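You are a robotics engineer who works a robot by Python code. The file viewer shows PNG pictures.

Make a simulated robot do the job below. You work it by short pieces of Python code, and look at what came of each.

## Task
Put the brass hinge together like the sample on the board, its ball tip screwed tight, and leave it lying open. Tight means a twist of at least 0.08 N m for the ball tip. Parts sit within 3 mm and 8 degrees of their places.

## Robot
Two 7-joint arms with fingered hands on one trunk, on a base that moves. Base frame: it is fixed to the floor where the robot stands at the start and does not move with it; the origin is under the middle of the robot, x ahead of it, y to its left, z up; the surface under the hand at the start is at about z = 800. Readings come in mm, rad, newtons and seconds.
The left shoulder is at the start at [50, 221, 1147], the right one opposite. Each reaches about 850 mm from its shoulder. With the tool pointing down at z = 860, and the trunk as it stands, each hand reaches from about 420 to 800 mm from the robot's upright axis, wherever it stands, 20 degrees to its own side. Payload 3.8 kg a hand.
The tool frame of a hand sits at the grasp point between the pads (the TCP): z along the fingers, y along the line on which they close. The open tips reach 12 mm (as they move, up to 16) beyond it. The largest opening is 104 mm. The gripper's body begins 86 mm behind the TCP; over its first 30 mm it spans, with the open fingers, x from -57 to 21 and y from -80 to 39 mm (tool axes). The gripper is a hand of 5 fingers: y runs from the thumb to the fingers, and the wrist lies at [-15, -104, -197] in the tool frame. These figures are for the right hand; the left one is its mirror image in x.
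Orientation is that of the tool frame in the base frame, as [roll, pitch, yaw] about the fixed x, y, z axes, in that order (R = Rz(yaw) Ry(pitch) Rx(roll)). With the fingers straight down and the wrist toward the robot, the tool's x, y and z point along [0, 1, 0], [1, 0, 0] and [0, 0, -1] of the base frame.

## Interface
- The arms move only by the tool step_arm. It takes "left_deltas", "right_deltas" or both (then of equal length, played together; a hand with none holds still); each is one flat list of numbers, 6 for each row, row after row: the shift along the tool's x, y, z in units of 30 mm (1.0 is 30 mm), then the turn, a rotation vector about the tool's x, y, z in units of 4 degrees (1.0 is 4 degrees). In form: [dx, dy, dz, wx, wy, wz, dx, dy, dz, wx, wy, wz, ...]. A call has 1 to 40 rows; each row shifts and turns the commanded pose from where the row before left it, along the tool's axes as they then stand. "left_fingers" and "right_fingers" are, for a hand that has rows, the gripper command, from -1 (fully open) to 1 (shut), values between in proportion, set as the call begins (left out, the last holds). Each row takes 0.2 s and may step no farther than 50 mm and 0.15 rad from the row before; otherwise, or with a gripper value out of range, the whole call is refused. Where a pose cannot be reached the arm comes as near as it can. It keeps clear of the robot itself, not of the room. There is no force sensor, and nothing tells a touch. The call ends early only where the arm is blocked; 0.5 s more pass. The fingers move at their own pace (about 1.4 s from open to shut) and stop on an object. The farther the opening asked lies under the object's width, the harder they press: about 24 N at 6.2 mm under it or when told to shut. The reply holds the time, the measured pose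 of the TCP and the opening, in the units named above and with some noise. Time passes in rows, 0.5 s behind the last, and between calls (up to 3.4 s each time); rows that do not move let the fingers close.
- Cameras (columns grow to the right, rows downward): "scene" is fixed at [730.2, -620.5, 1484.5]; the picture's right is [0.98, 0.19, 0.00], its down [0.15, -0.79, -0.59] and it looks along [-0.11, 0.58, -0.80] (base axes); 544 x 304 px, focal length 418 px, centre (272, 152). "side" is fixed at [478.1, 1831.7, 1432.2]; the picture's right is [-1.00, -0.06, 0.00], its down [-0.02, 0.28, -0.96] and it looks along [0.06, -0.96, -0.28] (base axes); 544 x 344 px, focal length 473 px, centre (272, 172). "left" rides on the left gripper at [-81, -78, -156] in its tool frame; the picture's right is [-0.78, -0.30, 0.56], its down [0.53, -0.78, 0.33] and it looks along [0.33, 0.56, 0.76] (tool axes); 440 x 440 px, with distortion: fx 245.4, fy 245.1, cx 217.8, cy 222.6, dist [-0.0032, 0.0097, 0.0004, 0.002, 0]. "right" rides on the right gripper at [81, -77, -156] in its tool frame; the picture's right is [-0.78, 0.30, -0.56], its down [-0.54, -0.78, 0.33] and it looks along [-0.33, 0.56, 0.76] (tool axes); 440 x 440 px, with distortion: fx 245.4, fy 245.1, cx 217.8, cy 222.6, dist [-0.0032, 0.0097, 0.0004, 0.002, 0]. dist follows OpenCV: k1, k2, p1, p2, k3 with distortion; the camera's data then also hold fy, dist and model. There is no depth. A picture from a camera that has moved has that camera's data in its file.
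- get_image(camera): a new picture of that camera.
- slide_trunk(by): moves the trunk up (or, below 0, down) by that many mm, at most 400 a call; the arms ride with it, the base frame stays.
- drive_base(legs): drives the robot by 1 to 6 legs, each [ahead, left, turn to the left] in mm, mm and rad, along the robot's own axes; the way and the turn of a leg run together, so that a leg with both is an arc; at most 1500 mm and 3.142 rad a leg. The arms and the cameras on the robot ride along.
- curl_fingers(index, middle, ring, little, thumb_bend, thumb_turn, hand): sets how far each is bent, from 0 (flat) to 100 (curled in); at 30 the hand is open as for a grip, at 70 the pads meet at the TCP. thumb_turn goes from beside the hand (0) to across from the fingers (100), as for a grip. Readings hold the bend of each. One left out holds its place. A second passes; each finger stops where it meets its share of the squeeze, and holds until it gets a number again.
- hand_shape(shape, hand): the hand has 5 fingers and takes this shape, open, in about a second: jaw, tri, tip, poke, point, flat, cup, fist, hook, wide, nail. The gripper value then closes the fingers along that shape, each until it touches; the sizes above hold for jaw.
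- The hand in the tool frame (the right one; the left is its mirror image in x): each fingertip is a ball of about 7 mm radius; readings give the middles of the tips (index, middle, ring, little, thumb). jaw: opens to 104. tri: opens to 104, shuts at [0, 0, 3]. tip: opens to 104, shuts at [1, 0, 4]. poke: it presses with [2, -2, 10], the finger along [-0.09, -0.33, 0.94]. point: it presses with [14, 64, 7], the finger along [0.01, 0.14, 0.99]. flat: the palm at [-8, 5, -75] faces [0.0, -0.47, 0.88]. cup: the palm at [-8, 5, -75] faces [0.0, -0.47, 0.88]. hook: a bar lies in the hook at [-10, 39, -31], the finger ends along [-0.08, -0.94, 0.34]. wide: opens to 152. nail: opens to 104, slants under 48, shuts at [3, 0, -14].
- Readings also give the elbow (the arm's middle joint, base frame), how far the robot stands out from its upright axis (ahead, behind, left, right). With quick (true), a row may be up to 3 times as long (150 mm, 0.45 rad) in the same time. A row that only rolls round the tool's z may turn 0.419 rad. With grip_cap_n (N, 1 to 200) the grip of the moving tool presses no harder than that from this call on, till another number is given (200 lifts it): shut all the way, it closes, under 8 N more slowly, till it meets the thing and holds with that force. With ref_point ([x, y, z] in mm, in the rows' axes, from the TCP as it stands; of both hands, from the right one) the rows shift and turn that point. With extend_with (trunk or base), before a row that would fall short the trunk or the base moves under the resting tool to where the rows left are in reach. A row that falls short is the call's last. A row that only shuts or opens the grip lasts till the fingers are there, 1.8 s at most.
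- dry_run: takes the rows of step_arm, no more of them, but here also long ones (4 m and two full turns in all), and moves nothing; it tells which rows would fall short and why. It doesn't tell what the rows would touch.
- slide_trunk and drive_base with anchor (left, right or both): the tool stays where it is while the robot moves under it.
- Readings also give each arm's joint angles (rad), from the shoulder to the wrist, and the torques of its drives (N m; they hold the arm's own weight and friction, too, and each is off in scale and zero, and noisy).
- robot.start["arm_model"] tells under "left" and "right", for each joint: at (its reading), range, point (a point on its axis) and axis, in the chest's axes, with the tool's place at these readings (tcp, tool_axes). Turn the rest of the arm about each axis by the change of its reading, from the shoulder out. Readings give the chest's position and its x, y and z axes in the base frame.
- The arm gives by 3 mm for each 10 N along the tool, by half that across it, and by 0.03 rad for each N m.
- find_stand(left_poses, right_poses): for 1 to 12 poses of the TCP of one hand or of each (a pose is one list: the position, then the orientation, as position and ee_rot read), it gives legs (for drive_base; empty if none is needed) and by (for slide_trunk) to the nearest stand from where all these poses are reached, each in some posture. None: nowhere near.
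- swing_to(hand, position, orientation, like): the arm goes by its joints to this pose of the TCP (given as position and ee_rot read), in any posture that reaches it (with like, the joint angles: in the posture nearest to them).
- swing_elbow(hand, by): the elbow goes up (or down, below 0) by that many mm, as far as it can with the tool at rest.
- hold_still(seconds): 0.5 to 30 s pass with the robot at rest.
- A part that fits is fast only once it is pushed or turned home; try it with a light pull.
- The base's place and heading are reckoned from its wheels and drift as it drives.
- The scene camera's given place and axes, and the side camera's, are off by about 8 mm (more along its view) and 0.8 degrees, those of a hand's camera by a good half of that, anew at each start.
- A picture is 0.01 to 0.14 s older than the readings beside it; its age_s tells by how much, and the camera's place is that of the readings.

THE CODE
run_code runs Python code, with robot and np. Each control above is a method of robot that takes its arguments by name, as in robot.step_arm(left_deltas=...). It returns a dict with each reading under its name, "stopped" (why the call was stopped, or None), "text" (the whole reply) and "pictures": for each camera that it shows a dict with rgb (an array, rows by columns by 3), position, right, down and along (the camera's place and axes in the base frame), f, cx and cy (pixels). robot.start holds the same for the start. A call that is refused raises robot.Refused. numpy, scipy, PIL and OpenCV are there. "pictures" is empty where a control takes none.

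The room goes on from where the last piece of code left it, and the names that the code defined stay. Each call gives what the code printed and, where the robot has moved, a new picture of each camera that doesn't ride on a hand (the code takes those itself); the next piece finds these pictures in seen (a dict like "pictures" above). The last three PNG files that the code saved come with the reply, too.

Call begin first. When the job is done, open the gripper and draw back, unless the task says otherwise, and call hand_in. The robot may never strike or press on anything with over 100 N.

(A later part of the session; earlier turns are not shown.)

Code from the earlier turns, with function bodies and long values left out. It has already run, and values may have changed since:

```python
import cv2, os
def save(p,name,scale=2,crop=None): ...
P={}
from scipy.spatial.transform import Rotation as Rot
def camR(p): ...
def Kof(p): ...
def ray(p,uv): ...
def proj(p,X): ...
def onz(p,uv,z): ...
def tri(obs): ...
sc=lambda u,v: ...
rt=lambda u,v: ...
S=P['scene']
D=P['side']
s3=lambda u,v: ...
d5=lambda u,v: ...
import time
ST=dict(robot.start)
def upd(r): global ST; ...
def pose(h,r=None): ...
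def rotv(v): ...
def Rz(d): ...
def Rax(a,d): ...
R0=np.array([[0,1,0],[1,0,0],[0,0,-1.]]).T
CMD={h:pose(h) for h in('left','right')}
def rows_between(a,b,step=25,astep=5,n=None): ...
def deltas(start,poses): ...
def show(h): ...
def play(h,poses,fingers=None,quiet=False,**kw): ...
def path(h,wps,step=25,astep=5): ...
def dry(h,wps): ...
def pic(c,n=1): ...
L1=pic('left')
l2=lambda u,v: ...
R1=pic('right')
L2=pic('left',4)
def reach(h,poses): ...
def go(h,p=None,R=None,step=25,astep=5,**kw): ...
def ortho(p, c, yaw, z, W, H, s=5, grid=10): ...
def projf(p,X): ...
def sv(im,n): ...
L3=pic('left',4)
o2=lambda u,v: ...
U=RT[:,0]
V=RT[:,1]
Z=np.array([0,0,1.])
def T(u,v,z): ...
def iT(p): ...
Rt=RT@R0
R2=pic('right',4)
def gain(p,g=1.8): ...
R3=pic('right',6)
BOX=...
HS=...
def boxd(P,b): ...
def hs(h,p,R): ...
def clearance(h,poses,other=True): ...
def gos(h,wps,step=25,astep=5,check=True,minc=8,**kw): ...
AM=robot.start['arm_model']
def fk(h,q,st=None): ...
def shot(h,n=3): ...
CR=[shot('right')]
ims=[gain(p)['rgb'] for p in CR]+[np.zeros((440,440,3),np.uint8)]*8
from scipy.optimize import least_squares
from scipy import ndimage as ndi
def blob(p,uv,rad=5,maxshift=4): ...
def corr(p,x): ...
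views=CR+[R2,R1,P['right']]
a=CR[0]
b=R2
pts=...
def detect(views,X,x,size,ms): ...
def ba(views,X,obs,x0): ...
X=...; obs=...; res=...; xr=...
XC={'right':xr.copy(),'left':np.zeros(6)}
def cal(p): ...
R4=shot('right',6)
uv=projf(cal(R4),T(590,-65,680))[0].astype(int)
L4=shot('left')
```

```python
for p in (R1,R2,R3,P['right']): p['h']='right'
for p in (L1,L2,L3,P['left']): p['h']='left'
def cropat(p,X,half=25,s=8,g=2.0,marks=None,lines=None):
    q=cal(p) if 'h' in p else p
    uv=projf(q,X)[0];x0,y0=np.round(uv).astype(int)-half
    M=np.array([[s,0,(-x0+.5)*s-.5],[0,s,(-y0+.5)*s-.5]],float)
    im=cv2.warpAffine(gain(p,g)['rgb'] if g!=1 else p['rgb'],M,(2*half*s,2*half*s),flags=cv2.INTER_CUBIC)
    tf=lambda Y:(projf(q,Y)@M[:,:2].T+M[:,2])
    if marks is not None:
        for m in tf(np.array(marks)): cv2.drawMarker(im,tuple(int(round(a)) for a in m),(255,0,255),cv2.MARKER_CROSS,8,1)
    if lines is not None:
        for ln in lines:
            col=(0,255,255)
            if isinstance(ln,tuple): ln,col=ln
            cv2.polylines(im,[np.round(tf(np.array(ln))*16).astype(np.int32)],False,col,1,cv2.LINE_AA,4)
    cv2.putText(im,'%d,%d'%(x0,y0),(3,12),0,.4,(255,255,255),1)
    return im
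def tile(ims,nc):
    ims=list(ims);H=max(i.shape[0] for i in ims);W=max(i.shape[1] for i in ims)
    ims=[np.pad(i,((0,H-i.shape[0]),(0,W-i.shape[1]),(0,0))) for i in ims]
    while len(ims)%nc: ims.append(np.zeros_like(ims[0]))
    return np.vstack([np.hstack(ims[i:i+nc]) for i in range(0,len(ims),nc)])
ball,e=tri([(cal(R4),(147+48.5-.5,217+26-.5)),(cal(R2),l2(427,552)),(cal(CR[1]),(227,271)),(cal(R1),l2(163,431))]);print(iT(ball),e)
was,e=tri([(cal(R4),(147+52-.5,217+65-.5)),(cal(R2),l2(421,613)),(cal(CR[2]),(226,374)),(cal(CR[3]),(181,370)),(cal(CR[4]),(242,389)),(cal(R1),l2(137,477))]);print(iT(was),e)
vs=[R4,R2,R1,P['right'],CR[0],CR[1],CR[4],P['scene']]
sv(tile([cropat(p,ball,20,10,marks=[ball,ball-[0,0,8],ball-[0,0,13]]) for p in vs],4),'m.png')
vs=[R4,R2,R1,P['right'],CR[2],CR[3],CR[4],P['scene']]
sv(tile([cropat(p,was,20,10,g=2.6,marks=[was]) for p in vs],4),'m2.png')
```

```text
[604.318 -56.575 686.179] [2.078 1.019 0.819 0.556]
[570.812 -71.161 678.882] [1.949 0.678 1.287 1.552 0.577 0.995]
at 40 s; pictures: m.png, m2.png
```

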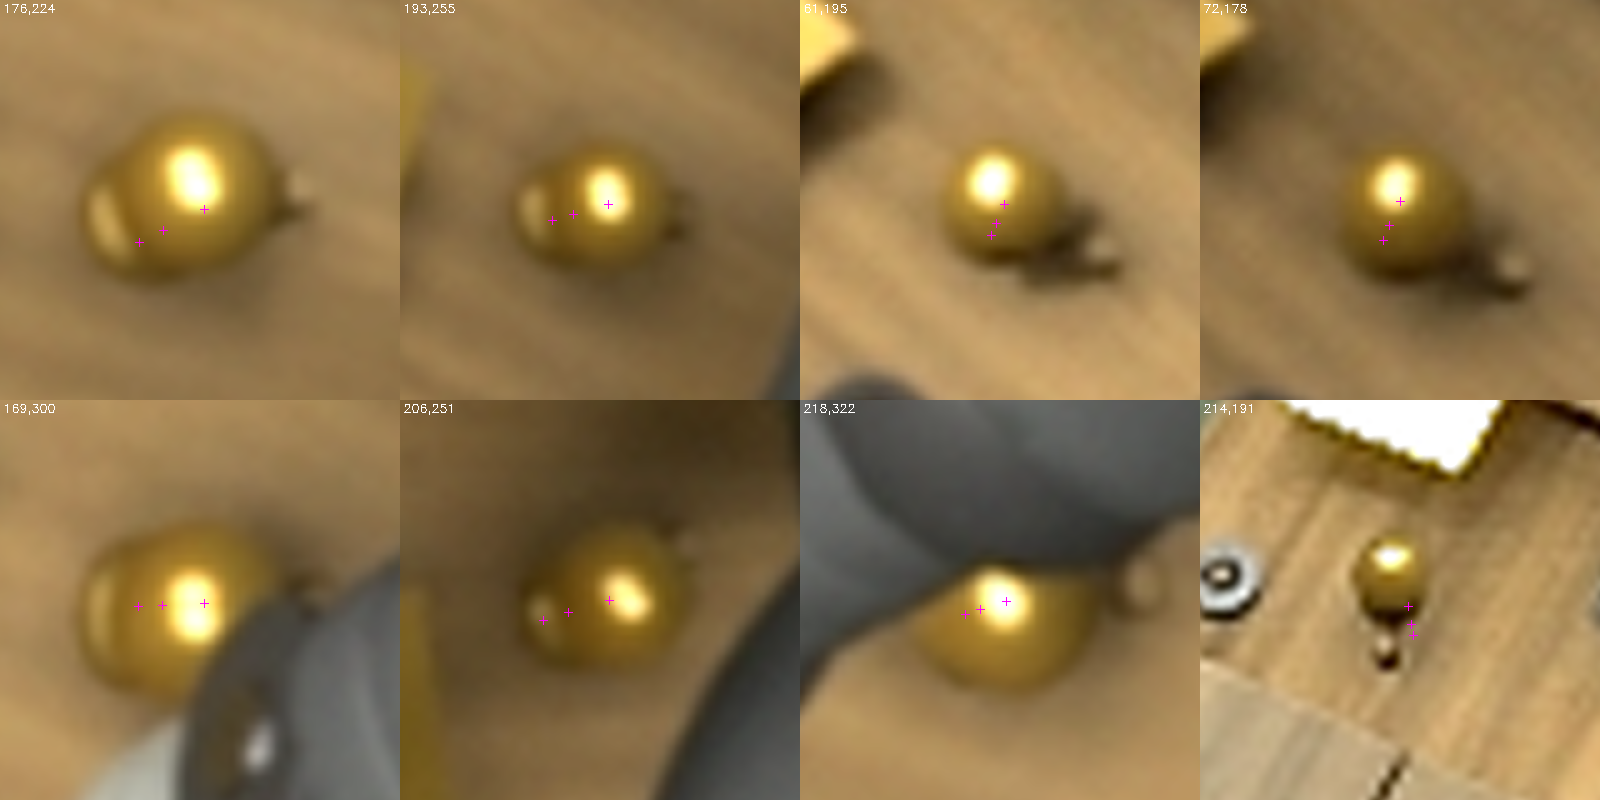

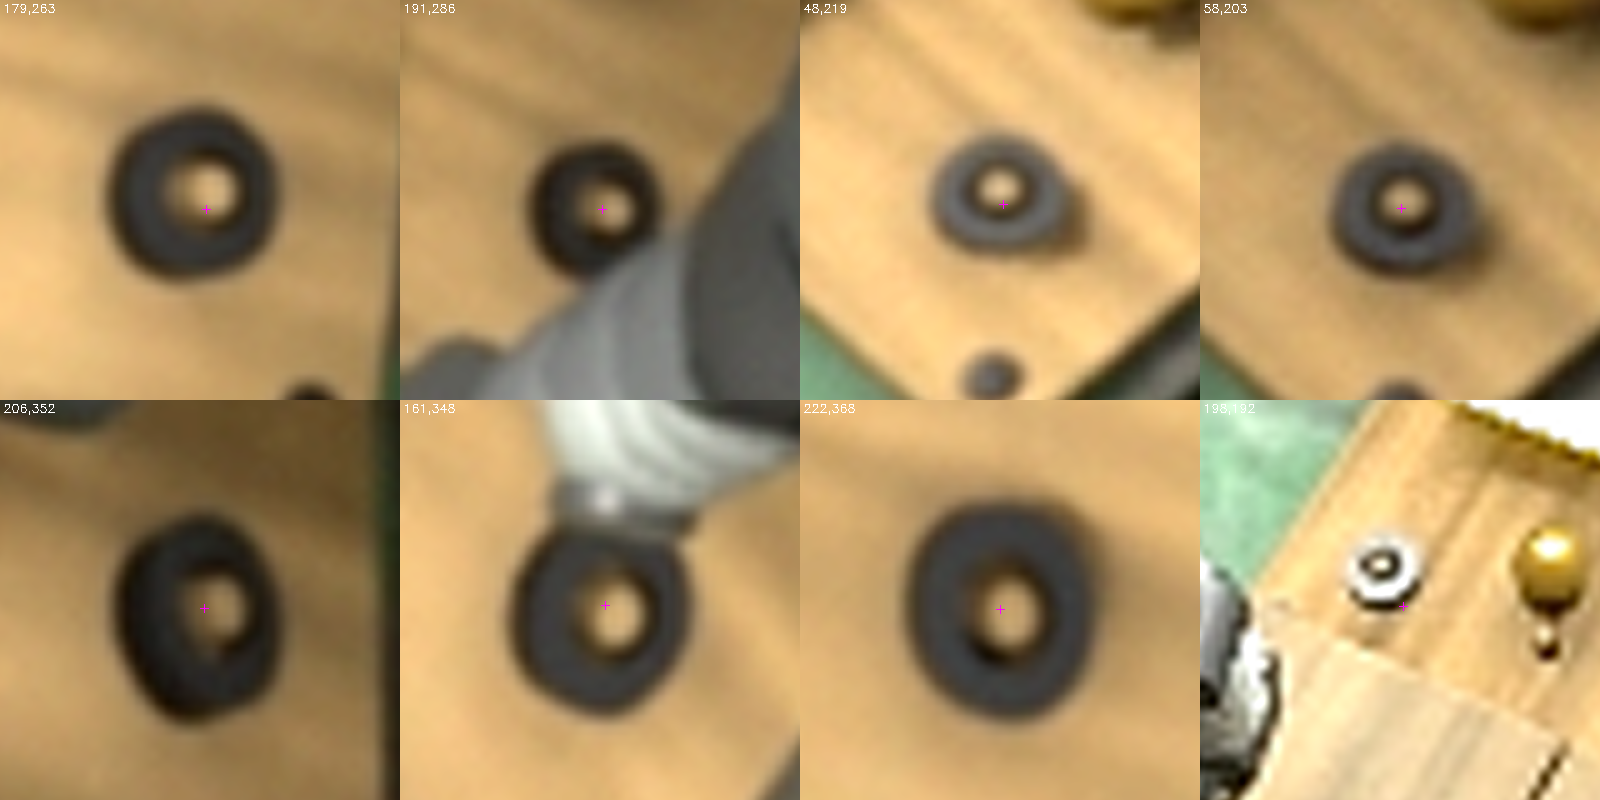

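```python
go('right',T(540,0,860),Rt)
L4['h']='left'
go('left',[400,300,850],Rz(-25)@Rax([0,1,0],25)@R0)
L5=shot('left');save(gain(L5,1.6),'l.png',2)
save(gain(pic('side',4),1.8),'s.png',6,(250,190,400,344))
for z in (200,300,400,450,500): print(z,iT(onz(L4,l2(340,530),z)),iT(onz(L4,l2(878,376),z)),iT(onz(D,(331,243),z)),iT(onz(D,(297,320),z)))
for uv in [(291,500),(600,400),(878,303)]: print('edge',iT(onz(L4,l2(*uv),669)))
def eul(R): return [float(a) for a in Rot.from_matrix(R).as_euler('xyz')]
def PL(p,R): return [float(a) for a in p]+eul(R)
print(robot.find_stand(right_poses=[PL(T(960,16,680),Rt),PL(T(960,16,730),Rt)])['text'])
```

```text
right pos [ 519.6 -140.4  859.7] err [-2.    -0.638 -0.3  ] aerr [ 0.135  0.058 -0.458] w 99.0 q [ 0.951  0.63  -0.757  2.112  0.429 -1.833  1.105] t 41.6
left pos [399.6 302.2 851.3] err [-0.4  2.2  1.3] aerr [-0.174  0.035 -0.198] w 103.6 q [ 0.454  1.108 -0.108  2.18   1.234 -1.737  0.182] t 43.3
200 [ 382.996 1002.774  200.   ] [378.324 118.933 200.   ] [ 492.512 -752.061  200.   ] [470.492 101.162 200.   ]
300 [376.421 929.589 300.   ] [372.316 152.972 300.   ] [ 451.547 -537.397  300.   ] [431.313 246.582 300.   ]
400 [369.847 856.405 400.   ] [366.308 187.01  400.   ] [ 410.581 -322.733  400.   ] [392.135 392.002 400.   ]
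450 [366.559 819.813 450.   ] [363.304 204.03  450.   ] [ 390.098 -215.401  450.   ] [372.545 464.712 450.   ]
500 [363.272 783.22  500.   ] [360.3   221.049 500.   ] [ 369.615 -108.069  500.   ] [352.956 537.422 500.   ]
edge [391.265 705.411 669.   ]
edge [387.693 422.735 669.   ]
edge [389.785 265.554 669.   ]
legs: [[150.0, 150.0, 0.0], [0.0, 0.0, 0.524]]
by: -100.0
at 44 s; pictures: scene, side, l.png, s.png
```

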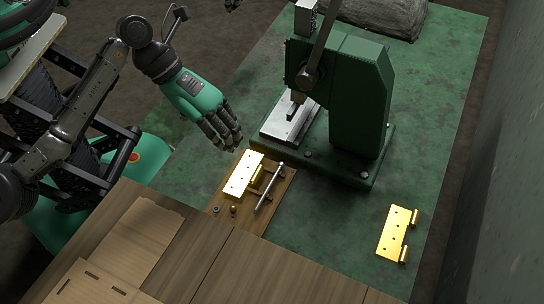

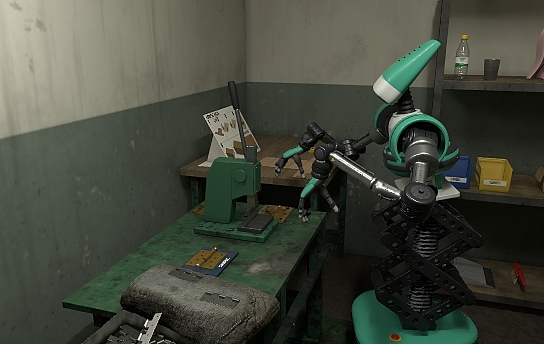

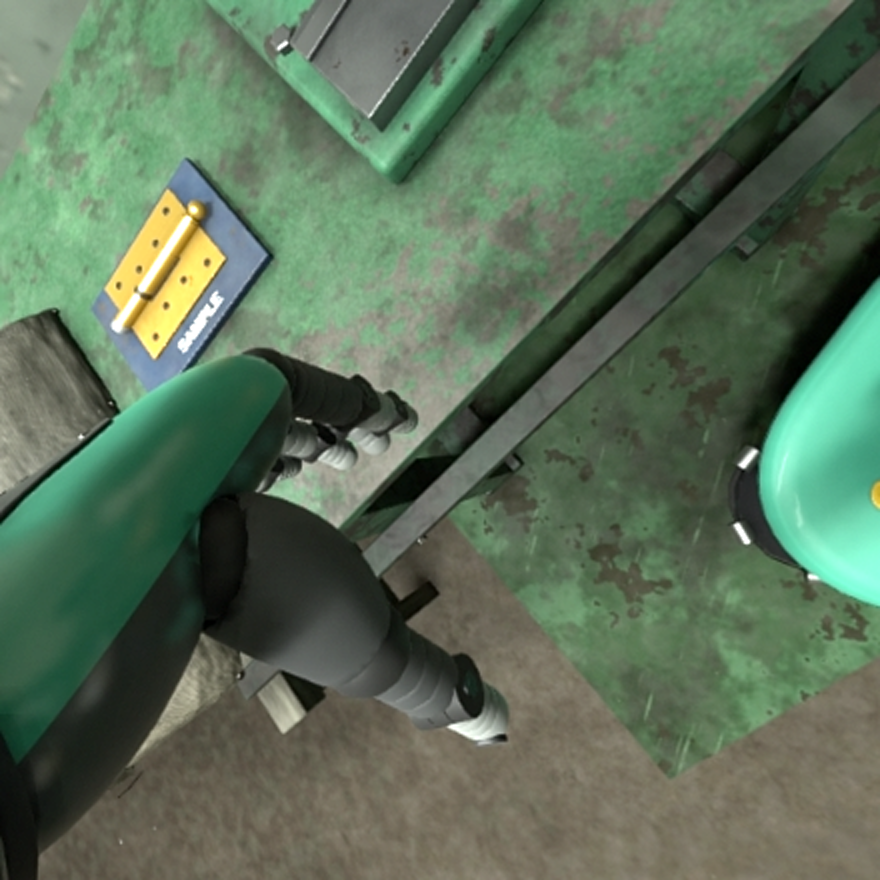

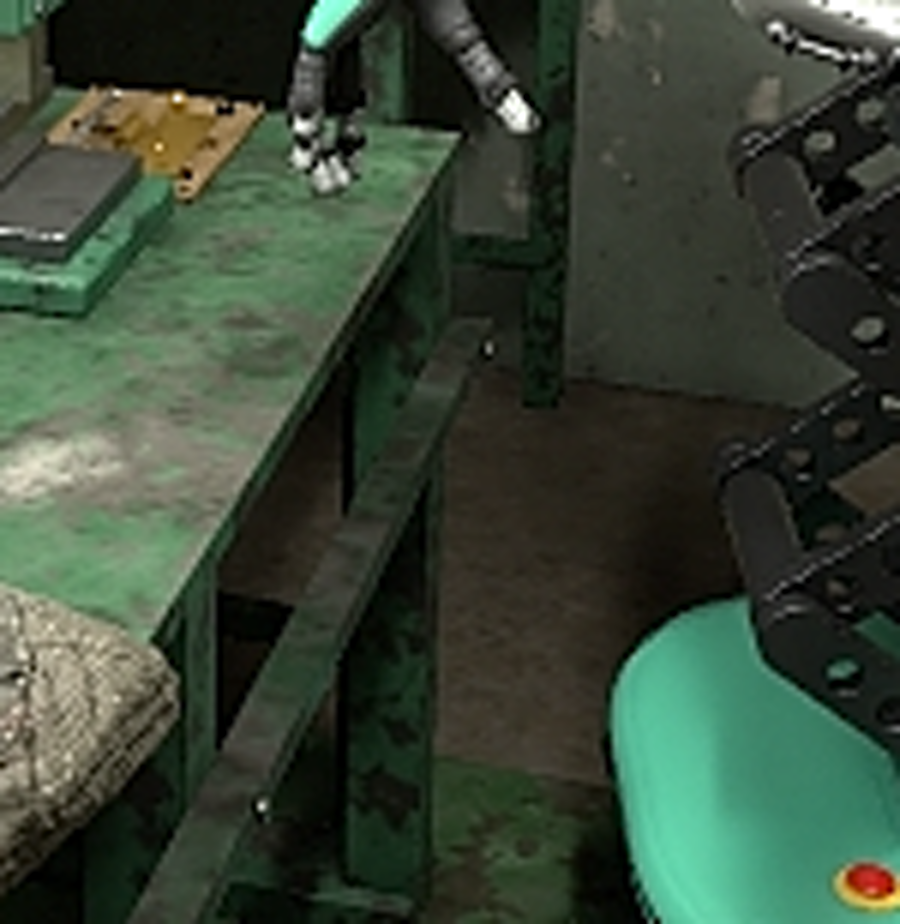

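```python
L5['h']='left'
es,e=tri([(S,s3(399,470)),(D,(395,337)),(L5,l2(884,495))]);print('estop',es,e)
for uv in [(878,280),(790,385),(760,460),(775,535),(820,580),(878,605)]: print('base',onz(L5,l2(*uv),150),onz(L5,l2(*uv),220))
for uv in [(728,495),(745,458),(742,533)]: print('wheel',onz(L5,l2(*uv),100))
for uv in [(522,463),(745,257),(438,590)]: print('foot',iT(onz(L5,l2(*uv),0)),iT(onz(L5,l2(*uv),30)))
print('bar screw',iT(tri([(L4,l2(494,493)),(L5,l2(421,540)),(D,(250+261/6,190+806/6))])[0]))
print('leg',iT(onz(D,(250+430/6,190+915/6),0)))
print(ST['robot x, y, heading'],ST['stands out'])
```

```text
estop [ 79.558 151.041 258.956] [11.1    5.591  6.964]
base [ 215.83 -112.3   150.  ] [227.603 -84.778 220.   ]
base [224.069  60.243 150.   ] [235.182  73.973 220.   ]
base [195.351 174.481 150.   ] [208.76  179.079 220.   ]
base [118.514 259.412 150.   ] [138.065 257.22  220.   ]
base [ 38.894 282.463 150.   ] [ 64.81  278.429 220.   ]
base [-31.534 270.999 150.   ] [  0.011 267.881 220.   ]
wheel [191.918 243.834 100.   ]
wheel [204.696 179.651 100.   ]
wheel [142.414 284.947 100.   ]
foot [397.786 522.63    0.   ] [394.654 516.647  30.   ]
foot [401.232 -24.573   0.   ] [397.999 -14.551  30.   ]
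foot [314.275 862.498   0.   ] [313.585 846.574  30.   ]
bar screw [356.107 570.48  504.099]
leg [385.002 -46.724   0.   ]
[-0.1, -2.3, 0.001] [594.0, 316.0, 560.0, 450.0]
at 44 s; pictures: none, as the robot has not moved
```

```python
def elb(h):
    p,R,pts,ax=fk(h,ST[h+'_joint angles'])
    segs=np.vstack([np.linspace(pts[1],pts[3],8),np.linspace(pts[3],pts[5],10)])
    best=min((round(float((boxd(iT(segs),b)-55).min()),1),n) for n,b in BOX.items())
    print(h,'shoulder',iT(pts[1]).round(),'elbow',iT(pts[3]).round(),'wrist',iT(pts[5]).round(),'arm clearance',best)
    return best[0]
def sync():
    for h in CMD: CMD[h]=pose(h)
go('left',[420,350,900],R0)
go('right',T(700,-20,830),Rz(15)@Rt)
elb('right')
r=upd(robot.swing_elbow(hand='right',by=60));sync();elb('right');show('right')
r=upd(robot.drive_base(legs=[[45,170,0.087]],anchor='right'));sync();elb('right');elb('left');show('right');show('left')
print(ST['robot x, y, heading'],ST['stands out'],iT(ST['robot x, y, heading']))
```

```text
left pos [419.8 352.8 901.9] err [-0.2  2.8  1.9] aerr [-0.515  0.093 -0.333] w 103.6 q [-0.014  0.902  0.553  2.384  0.993 -1.592  0.356] t 45.7
right pos [ 670.  -200.1  830.5] err [-0.972  0.392  0.5  ] aerr [0.286 0.092 0.126] w 99.0 q [ 1.112  0.579 -0.728  1.485  0.618 -1.333  0.552] t 47.6
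right shoulder [ 126. -197. 1086.] elbow [ 369. -280.  944.] wrist [ 602.  -63. 1029.] arm clearance (87.3, 'wood')
right shoulder [ 125. -195. 1086.] elbow [ 384. -308. 1005.] wrist [ 601.  -61. 1028.] arm clearance (134.9, 'lever')
right pos [ 669.  -198.4  829.3] err [0. 0. 0.] aerr [0. 0. 0.] w 99.0 q [ 1.382  0.735 -1.164  1.484  0.845 -1.168  0.742] t 48.8
right shoulder [ 135.  -10. 1085.] elbow [ 320. -233. 1040.] wrist [ 602.  -63. 1027.] arm clearance (137.2, 'lever')
left shoulder [ -16.  406. 1085.] elbow [-110.  627.  916.] wrist [ 164.  629. 1098.] arm clearance (351.8, 'bag')
right pos [ 669.7 -200.6  829.5] err [0. 0. 0.] aerr [0. 0. 0.] w 99.0 q [ 1.211  1.285 -1.045  1.607  1.145 -0.953  0.466] t 52.9
left pos [424.9 558.1 900.8] err [0. 0. 0.] aerr [0. 0. 0.] w 103.6 q [-0.012  0.906  0.552  2.382  0.995 -1.593  0.356] t 52.9
[36.7, 171.0, 0.086] [673.0, 364.0, 537.0, 558.0] [ -8.809 174.672   0.086]
at 53 s; pictures: scene, side
```

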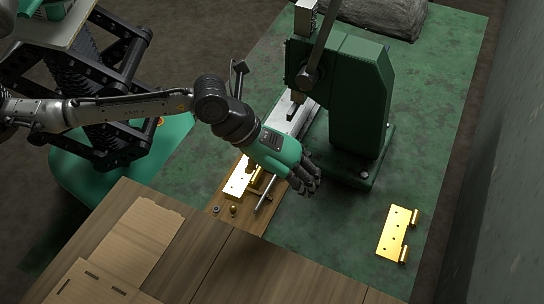

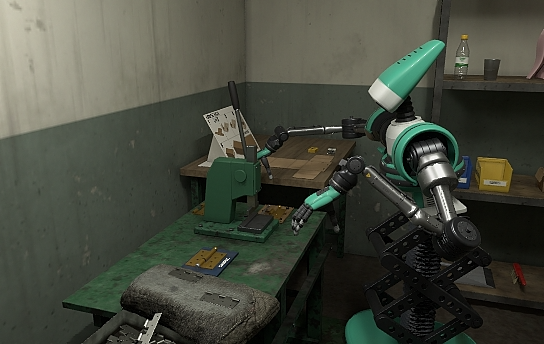

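```python
go('left',T(350,560,900),Rz(10)@Rt)
for by in (-70,-60):
    r=upd(robot.slide_trunk(by=by,anchor='both'));sync();c=elb('right');elb('left');show('right');show('left')
    print(ST['chest position'],ST['chest axes'],ST['trunk travel left (down, up)'])
    if c<70: break
```

```text
left pos [482.7 450.3 898.7] err [-0.313 -0.032 -1.3  ] aerr [ 0.044 -0.153 -0.088] w 103.6 q [ 0.532  1.026 -0.152  2.332  0.934 -1.525  0.562] t 54.5
right shoulder [ 162.    2. 1004.] elbow [ 327. -239.  982.] wrist [ 600.  -61. 1028.] arm clearance (131.7, 'wood')
left shoulder [  12.  418. 1004.] elbow [ 22. 688. 890.] wrist [ 244.  557. 1096.] arm clearance (300.2, 'bag')
right pos [ 667.5 -200.7  830.6] err [0. 0. 0.] aerr [0. 0. 0.] w 99.0 q [ 1.361  1.395 -0.909  1.751  1.237 -1.126  0.456] t 56.3
left pos [483.  450.5 898.9] err [0. 0. 0.] aerr [0. 0. 0.] w 103.6 q [ 0.86   1.037 -0.082  2.386  1.138 -1.749  0.62 ] t 56.3
[100.8, 177.1, 1016.9] [[0.944, 0.0813, -0.3199], [-0.0858, 0.9963, 0.0], [0.3187, 0.0274, 0.9475]] [-100.0, 356.0]
right shoulder [191.  12. 924.] elbow [ 344. -239.  919.] wrist [ 600.  -63. 1028.] arm clearance (67.7, 'wood')
left shoulder [ 40. 427. 924.] elbow [ 90. 705. 845.] wrist [ 243.  557. 1096.] arm clearance (267.2, 'bag')
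right pos [ 667.5 -201.8  830.2] err [0. 0. 0.] aerr [0. 0. 0.] w 99.0 q [ 1.564  1.454 -0.787  1.819  1.335 -1.314  0.431] t 57.9
left pos [483.  450.5 899. ] err [0. 0. 0.] aerr [0. 0. 0.] w 103.6 q [ 1.325  1.002 -0.115  2.349  1.333 -1.979  0.698] t 57.9
[132.4, 179.0, 941.4] [[0.8987, 0.0774, -0.4316], [-0.0858, 0.9963, 0.0], [0.43, 0.037, 0.9021]] [-40.0, 416.0]
at 58 s; pictures: scene, side
```

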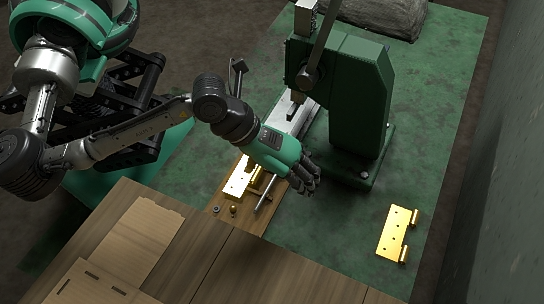

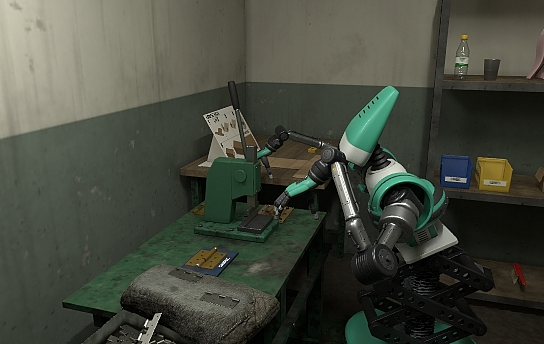

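```python
sd=pic('side',3);save(gain(sd,2.2),'s.png',6,(290,230,470,344))
s2=pic('scene',3);save(gain(s2,2.2),'s2.png',5,(40,20,240,220))
def ony(p,uv,y):
    o,v=ray(p,uv);return o+v*(y-o[1])/v[1]
for y in (40,170,300): print(ony(sd,(358,290),y),iT(ony(sd,(358,290),y)))
go('right',T(780,-10,790),Rz(10)@Rt);elb('right')
```

```text
[226.151  40.    397.88 ] [208.092  97.169 397.88 ]
[244.432 170.    472.927] [192.104 227.471 472.927]
[262.712 300.    547.973] [176.115 357.773 547.973]
right pos [ 753.9 -209.6  789.7] err [ 3.066  1.938 -0.3  ] aerr [-0.112  0.033  0.199] w 99.0 q [ 1.593  1.161 -0.829  1.485  1.121 -1.3    0.389] t 59.2
right shoulder [191.  12. 924.] elbow [ 403. -187.  886.] wrist [681. -41. 986.] arm clearance (29.0, 'wood')
at 59 s; pictures: scene, side, s.png, s2.png
```

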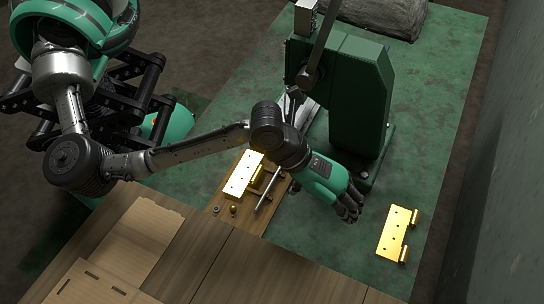

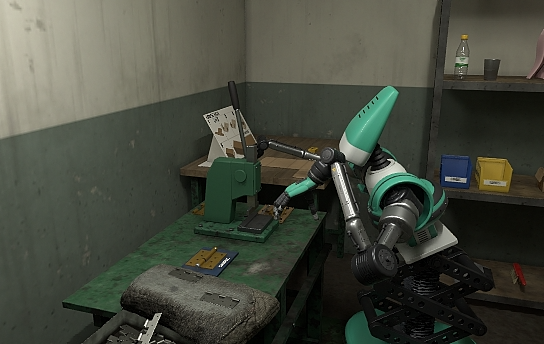

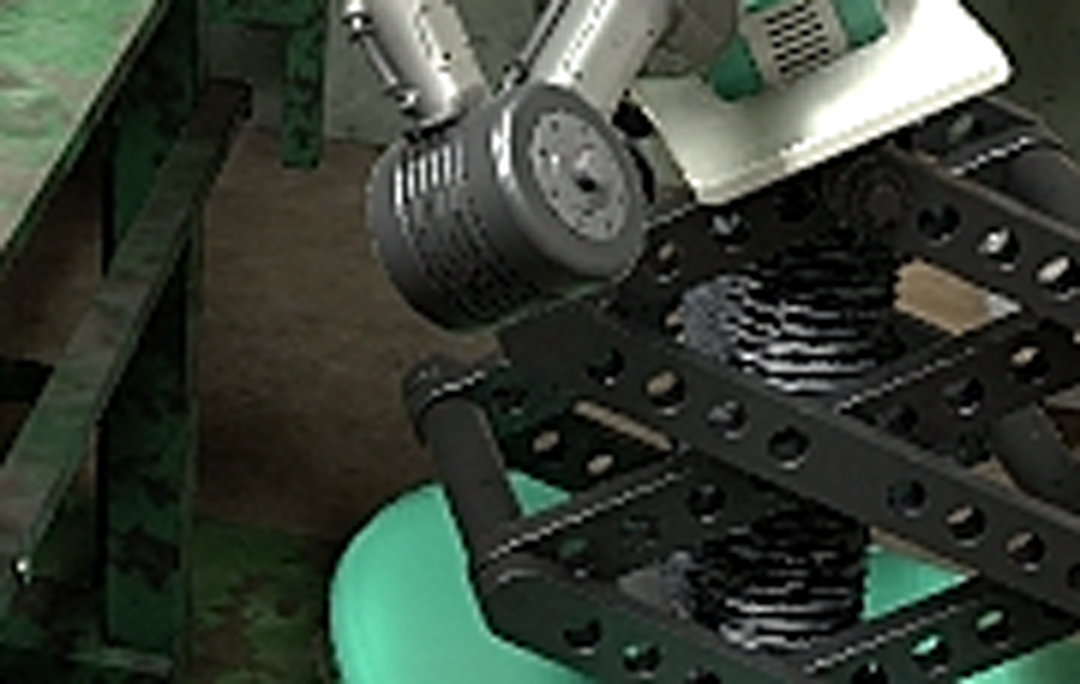

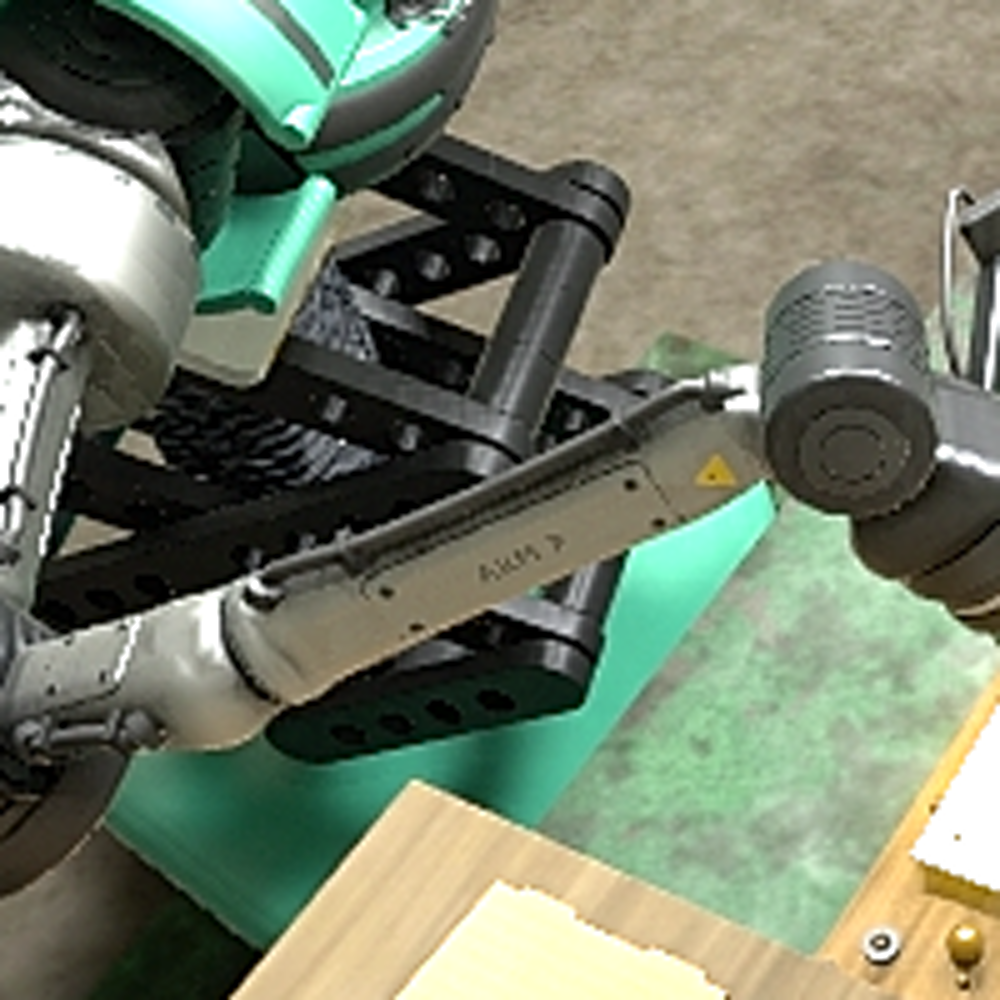

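```python
r=upd(robot.swing_elbow(hand='right',by=70));sync();elb('right');show('right')
r=upd(robot.drive_base(legs=[[99,20,0.0]]));sync();elb('right');elb('left');show('right');show('left')
print(ST['robot x, y, heading'],iT(ST['robot x, y, heading']),iT(pose('right')[0]))
r=upd(robot.hand_shape(shape='tri',hand='right'));print(ST['right_fingertips'],ST['right_bend'],ST['right_width'])
go('right',T(920,15,760),Rt);elb('right')
R5=shot('right',4);save(gain(R5),'r.png',2)
```

```text
right shoulder [192.  12. 925.] elbow [ 395. -198.  955.] wrist [682. -41. 986.] arm clearance (94.2, 'wood')
right pos [ 753.6 -210.2  789.6] err [0. 0. 0.] aerr [0. 0. 0.] w 99.0 q [ 2.306  1.239 -1.765  1.487  1.375 -1.07   0.471] t 61.0
right shoulder [278.  65. 926.] elbow [ 481. -145.  955.] wrist [768.  12. 986.] arm clearance (57.8, 'lever')
left shoulder [127. 480. 926.] elbow [176. 758. 845.] wrist [ 331.  610. 1095.] arm clearance (193.4, 'bag')
right pos [ 851.3 -181.7  788.8] err [0. 0. 0.] aerr [0. 0. 0.] w 99.0 q [ 2.304  1.239 -1.763  1.487  1.375 -1.07   0.471] t 62.9
left pos [579.2 478.6 897.7] err [0. 0. 0.] aerr [0. 0. 0.] w 103.6 q [ 1.316  1.004 -0.113  2.353  1.333 -1.976  0.696] t 62.9
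[134.7, 197.6, 0.086] [ 78.968 225.73    0.086] [869.32   44.824 788.8  ]
[[7.9, 58.2, 3.3], [-8.8, 58.1, 4.2], [-26.0, -7.1, -51.5], [-36.6, -9.0, -56.2], [-0.6, -59.7, 2.6]] [31.0, 30.0, 93.0, 92.0, 33.0, 97.0] 97.1
right pos [ 890.9 -224.   760.4] err [-1.634 -0.375  0.4  ] aerr [-0.119 -0.003 -0.057] w 102.0 q [ 2.218  1.11  -1.772  1.225  1.34  -1.014  0.546] t 65.1
right shoulder [278.  64. 926.] elbow [ 507. -117.  951.] wrist [815.   0. 958.] arm clearance (81.2, 'lever')
at 66 s; pictures: scene, side, r.png
```

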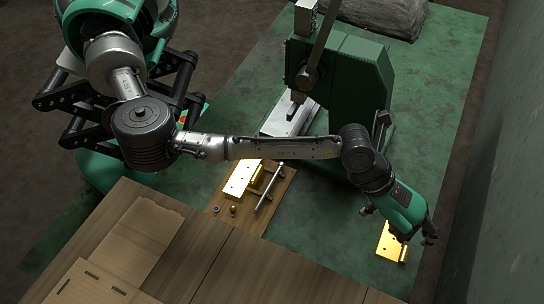

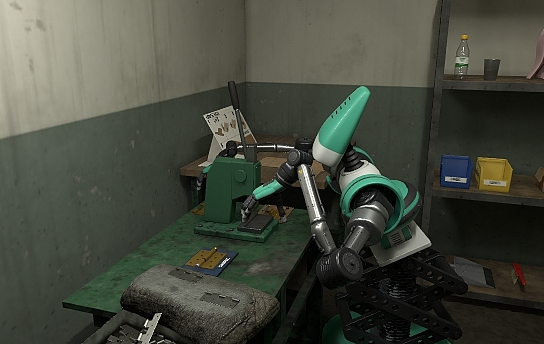

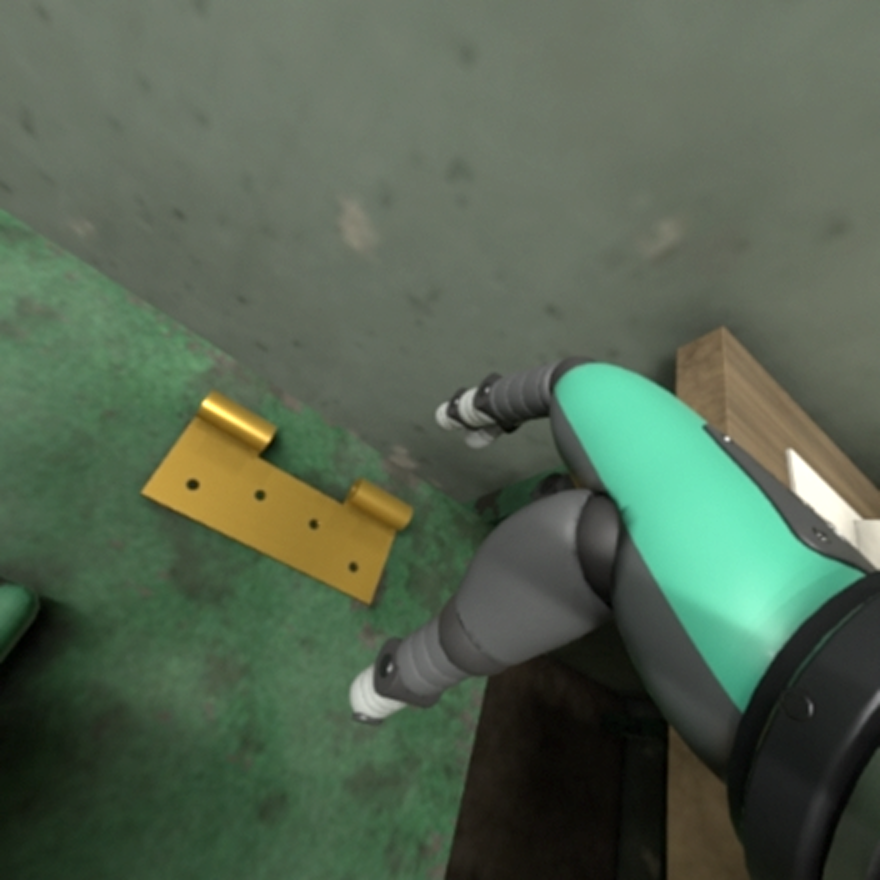

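```python
src=r'''
def unit(a): a=np.asarray(a,float);return a/np.linalg.norm(a,axis=-1,keepdims=True)
def perp(a):
    a=unit(a);e=np.array([0,0,1.]) if abs(a[2])<.9 else np.array([1.,0,0]);b=unit(np.cross(e,a));return b,np.cross(a,b)
# primitives in object frame: ('cyl',a0,a1,r[,flags]) along x ; ('box',lo,hi) ; ('sph',x,r) ; ('hole',x,y,z,r); ('ring',x,r)
def edges(prims,C):
    Ps=[];Ts=[];ids=[]
    def line(a,b,n,k):
        t=(np.arange(n)+.5)/n;Ps.append(a+np.outer(t,b-a));Ts.append(np.tile(unit(b-a),(n,1)));ids.extend([k]*n)
    def circ(c,e1,e2,r,n,k):
        t=np.arange(n)*2*np.pi/n;Ps.append(c+r*(np.outer(np.cos(t),e1)+np.outer(np.sin(t),e2)));Ts.append(-np.outer(np.sin(t),e1)+np.outer(np.cos(t),e2));ids.extend([k]*n)
    ex,ey,ez=np.eye(3)
    for k,pr in enumerate(prims):
        if pr[0]=='cyl':
            _,a0,a1,r=pr[:4];fl=pr[4] if len(pr)>4 else 's01';n=pr[5] if len(pr)>5 else 16
            d=np.hypot(C[1],C[2]);ph=np.arctan2(C[2],C[1]);al=np.arccos(min(1,r/d))
            if 's' in fl:
                for s in(1,-1):
                    o=r*np.array([0,np.cos(ph+s*al),np.sin(ph+s*al)]);line(o+a0*ex,o+a1*ex,n,k)
            if '0' in fl: circ(a0*ex,ey,ez,r,28,k)
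            if '1' in fl: circ(a1*ex,ey,ez,r,28,k)
        elif pr[0]=='ring': circ(pr[1]*ex,ey,ez,pr[2],20,k)
        elif pr[0]=='hole': circ(np.array(pr[1:4],float),ex,ey,pr[4],12,k)
        elif pr[0]=='line': line(np.array(pr[1],float),np.array(pr[2],float),pr[3],k)
        elif pr[0]=='sph':
            c=pr[1]*ex;r=pr[2];v=C-c;d=np.linalg.norm(v);e1,e2=perp(v);circ(c+v*r*r/d/d,e1,e2,r*np.sqrt(1-r*r/d/d),40,k)
    return np.vstack(Ps),np.vstack(Ts),np.array(ids)
def sdf(prims,P):
    d=np.full(P.shape[:-1],1e9)
    for pr in prims:
        if pr[0]=='cyl':
            lo,hi=sorted(pr[1:3]);d=np.minimum(d,np.maximum(np.hypot(P[...,1],P[...,2])-pr[3],np.maximum(lo-P[...,0],P[...,0]-hi)))
        elif pr[0]=='box':
            lo=np.minimum(pr[1],pr[2]);hi=np.maximum(pr[1],pr[2]);d=np.minimum(d,np.maximum(lo-P,P-hi).max(-1))
        elif pr[0]=='sph': d=np.minimum(d,np.linalg.norm(P-np.array([pr[1],0,0]),axis=-1)-pr[2])
    return d
def scene_edges(objs,cam):
    Ps=[];Ts=[];ids=[]
    for j,(prims,p,R) in enumerate(objs):
        if not any(pr[0]!='box' for pr in prims): continue
        a,b,i=edges(prims,(cam['position']-p)@R);Ps.append(a@R.T+p);Ts.append(b@R.T);ids.append(i+100*j)
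    return np.vstack(Ps),np.vstack(Ts),np.concatenate(ids)
def visible(objs,cam,Pw,occ=()):
    v=unit(cam['position']-Pw);s=np.concatenate([np.arange(.5,20,.5),np.arange(20,130,1.5)])
    Q=Pw[:,None]+v[:,None]*s[None,:,None];ok=np.ones(len(Pw),bool)
    for prims,p,R in list(objs)+list(occ): ok&=sdf(prims,(Q-p)@R).min(1)>-.12
    uv=projf(cam,Pw);H,W=cam['rgb'].shape[:2]
    ok&=(uv[:,0]>3)&(uv[:,0]<W-4)&(uv[:,1]>3)&(uv[:,1]<H-4)
    if 'mask' in cam:
        ii=np.clip(np.round(uv).astype(int),0,[W-1,H-1]);ok&=~cam['mask'][ii[:,1],ii[:,0]]
    return ok
def search(cam,uv,n,k):
    if 'f32' not in cam: cam['f32']=np.sqrt(cam['rgb'].astype(np.float32)/255+.01)
    s=np.arange(-k-.5,k+.51,.25);t=np.stack([-n[:,1],n[:,0]],1);G=0
    for o in(-.8,0,.8):
        Q=(uv[:,None]+n[:,None]*s[None,:,None]+o*t[:,None]).astype(np.float32)
        G=G+cv2.remap(cam['f32'],Q[...,0],Q[...,1],cv2.INTER_CUBIC)/3
    g=np.linalg.norm(G[:,4:]-G[:,:-4],axis=2);ss=s[2:-2]
    loc=np.zeros_like(g,bool);loc[:,1:-1]=(g[:,1:-1]>=g[:,:-2])&(g[:,1:-1]>g[:,2:])
    sc=np.where(loc,g*np.exp(-.5*(ss/(k*.9))**2),0);j=sc.argmax(1);i=np.arange(len(j));good=sc[i,j]>0;j=np.clip(j,1,g.shape[1]-2)
    a,b,c=g[i,j-1],g[i,j],g[i,j+1];off=np.clip(.5*(a-c)/np.minimum(a-2*b+c,-1e-9),-1,1)
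    return ss[j]+.25*off,np.where(good,b,0)
def efit(model,x0,cams,ks=(4,3,2,1.5,1.5),prior=None,occ=(),thr=.025,verbose=True):
    # model(x,i)->list of (prims,p,R) for view i
    x=np.array(x0,float)
    for k in ks:
        D=[]
        for i,cam in enumerate(cams):
            ob=model(x,i);Pw,Tw,ids=scene_edges(ob,cam);ok=visible(ob,cam,Pw,occ)
            uv=projf(cam,Pw);t=unit(projf(cam,Pw+.05*Tw)-uv);n=np.stack([-t[:,1],t[:,0]],1)
            s,g=search(cam,uv,n,k);ok&=g>thr
            D.append((ok,(uv+n*s[:,None])[ok],n[ok],np.clip(g[ok]/.08,.3,1)))
        def f(x):
            o=[w*((projf(cam,scene_edges(model(x,i),cam)[0][ok])-m)*n).sum(1) for i,(cam,(ok,m,n,w)) in enumerate(zip(cams,D))]
            return np.concatenate(o)
        def ff(x):
            r=f(x);c=max(.3,k/5);r=np.sign(r)*c*np.sqrt(np.log1p((r/c)**2))
            return np.concatenate([r,prior(x)]) if prior else r
        sol=least_squares(ff,x,max_nfev=12);x=sol.x
    r=f(x);sd=np.sqrt(np.diag(np.linalg.pinv(sol.jac.T@sol.jac)))*.5
    if verbose: print('fit n',len(r),'med',np.median(np.abs(r)).round(2),'inl',(np.abs(r)<.6).mean().round(2),'x',x,'sd',sd)
    return x
def overlay(cam,objs,c,half=60,s=6,g=1.,occ=(),marks=None,col=(255,0,255)):
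    im=cropat({k:v for k,v in cam.items() if k!='h'},c,half,s,g,marks=marks)
    x0,y0=np.round(projf(cam,c)[0]).astype(int)-half
    if objs:
        Pw,Tw,ids=scene_edges(objs,cam);ok=visible(objs,cam,Pw,occ)
        for q in (projf(cam,Pw[ok])-[x0,y0]+.5)*s-.5: cv2.circle(im,(int(q[0]*16),int(q[1]*16)),18,col,-1,cv2.LINE_AA,4)
    return im
'''
exec(src)
DM=dict(L=62.7,W=52.,R=7.85,t=3.,g=26.8,wi=8.8,h1=46.1,b1=38.2,h2=16.1,b2=27.1,rh=3.6,a0=-26.6,a1=20.5,w0=20.7,w1=26.6,hl=8.,Rh=7.85,bc=12.5,br=7.85,cl=3.)
def plate(d,s):
    zt=-d['R']+d['t'];L,W=d['L'],d['W']
    return [('box',(-L,s*d['wi'],-d['R']),(L,s*W,zt)),('line',(-L,s*W,zt),(L,s*W,zt),40),('line',(L,s*(d['wi']+2),zt),(L,s*W,zt),16),('line',(-L,s*(d['wi']+2),zt),(-L,s*W,zt),16)]+[('hole',e*d[a],s*d[b],zt,d['rh']) for e in(1,-1) for a,b in(('h1','b1'),('h2','b2'))]
# hinge frame: x toward the head, z up, leaf B on +y, leaf A on -y
def mB(d=DM):
    zt=-d['R']+d['t']
    return plate(d,1)+[('cyl',d['g'],d['L'],d['R']),('cyl',-d['L'],-d['g'],d['R']),('line',(-d['g']+1,d['wi'],zt),(d['g']-1,d['wi'],zt),16),('box',(d['g'],0,-d['R']),(d['L'],10,zt)),('box',(-d['L'],0,-d['R']),(-d['g'],10,zt))]
def mA(d=DM):
    zt=-d['R']+d['t']
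    return plate(d,-1)+[('cyl',d['a0'],d['a1'],d['R']),('line',(d['a1']+1,-d['wi'],zt),(d['L'],-d['wi'],zt),12),('line',(-d['L'],-d['wi'],zt),(d['a0']-1,-d['wi'],zt),12),('box',(d['a0'],-10,-d['R']),(d['a1'],0,zt))]
def mS(d):
    return mB(d)+mA(d)+[('cyl',d['w0'],d['w1'],d['R'],'s0',3),('cyl',d['L'],d['L']+d['hl'],d['Rh'],'s1',4),('sph',-d['L']-d['bc'],d['br']),('cyl',-d['L']-d['cl'],-d['L'],d['R'],'0',2)]
RH1=np.array([V,-U,Z]).T
free=['L','W','R','t','g','wi','b1','h2','b2','rh','hl','Rh','bc','br','cl','a1']
cams=[dict(L2),dict(L3),dict(L1),dict(L4)]
for c in cams:
    m=np.zeros((440,440),np.uint8);cv2.fillPoly(m,[np.array([(0,240),(120,170),(210,196),(212,216),(190,232),(150,242),(180,270),(205,312),(258,345),(256,376),(170,350),(100,440),(0,440)])],1);c['mask']=m>0
p0=np.array([798,328,0])+5.3*U+[0,0,688]
def dims(x):
    d=dict(DM);d.update(zip(free,x));d['w0']=d['a1'];d['w1']=d['g'];d['a0']=-d['g'];return d
def mod(x,i):
    y=x[len(free)+6*i:][:6];return [(mS(dims(x)),p0+y[:3],rotv(np.radians(y[3:]))@RH1)]
x0=np.array([DM[k] for k in free]+[0]*24,float)
for i in range(4):
    y=efit(lambda y,_:[(mS(dims(x0)),p0+y[:3],rotv(np.radians(y[3:]))@RH1)],np.zeros(6),[cams[i]],ks=(6,4,3,2),prior=lambda y:y/np.array([10,10,10,2,2,2]))
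    x0[len(free)+6*i:][:6]=y
t=time.time();xs=efit(mod,x0,cams,ks=(2,1.5,1.2),verbose=False);print(time.time()-t)
print({k:round(v,2) for k,v in zip(free,xs)});print(xs[len(free):].reshape(-1,6))
sv(overlay(cams[1],mod(xs,1),p0+[0,-8,0],80,7),'o1.png');sv(overlay(cams[0],mod(xs,0),p0+[0,-8,0],80,7),'o2.png')
```

```text
fit n 490 med 0.17 inl 0.86 x [-2.347 -0.803  4.44  -0.012 -0.334 -0.158] sd [0.129 0.067 0.228 0.133 0.172 0.071]
fit n 541 med 0.13 inl 0.91 x [-3.001 -0.497  4.081  0.081 -0.372 -0.057] sd [0.118 0.048 0.197 0.144 0.14  0.079]
fit n 510 med 0.14 inl 0.82 x [-2.99  -0.548  4.698  0.176 -0.408 -0.011] sd [0.347 0.182 0.522 0.216 0.238 0.128]
fit n 508 med 0.18 inl 0.73 x [-0.427 -0.376  2.809  0.19  -0.125  0.075] sd [0.555 0.073 0.501 0.158 0.139 0.142]
24.99159073829651
{'L': np.float64(62.78), 'W': np.float64(52.03), 'R': np.float64(7.91), 't': np.float64(2.86), 'g': np.float64(26.44), 'wi': np.float64(8.97), 'b1': np.float64(37.89), 'h2': np.float64(16.03), 'b2': np.float64(26.9), 'rh': np.float64(3.57), 'hl': np.float64(8.25), 'Rh': np.float64(8.18), 'bc': np.float64(10.82), 'br': np.float64(7.72), 'cl': np.float64(2.83), 'a1': np.float64(20.27)}
[[-2.595 -0.897  5.031 -0.136 -0.226 -0.135]
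 [-3.031 -0.409  4.321 -0.233 -0.374 -0.116]
 [-3.031 -0.574  4.952  0.046 -0.426 -0.037]
 [-1.686 -0.485  4.337 -0.056  0.129  0.022]]
at 66 s; pictures: o1.png, o2.png
```

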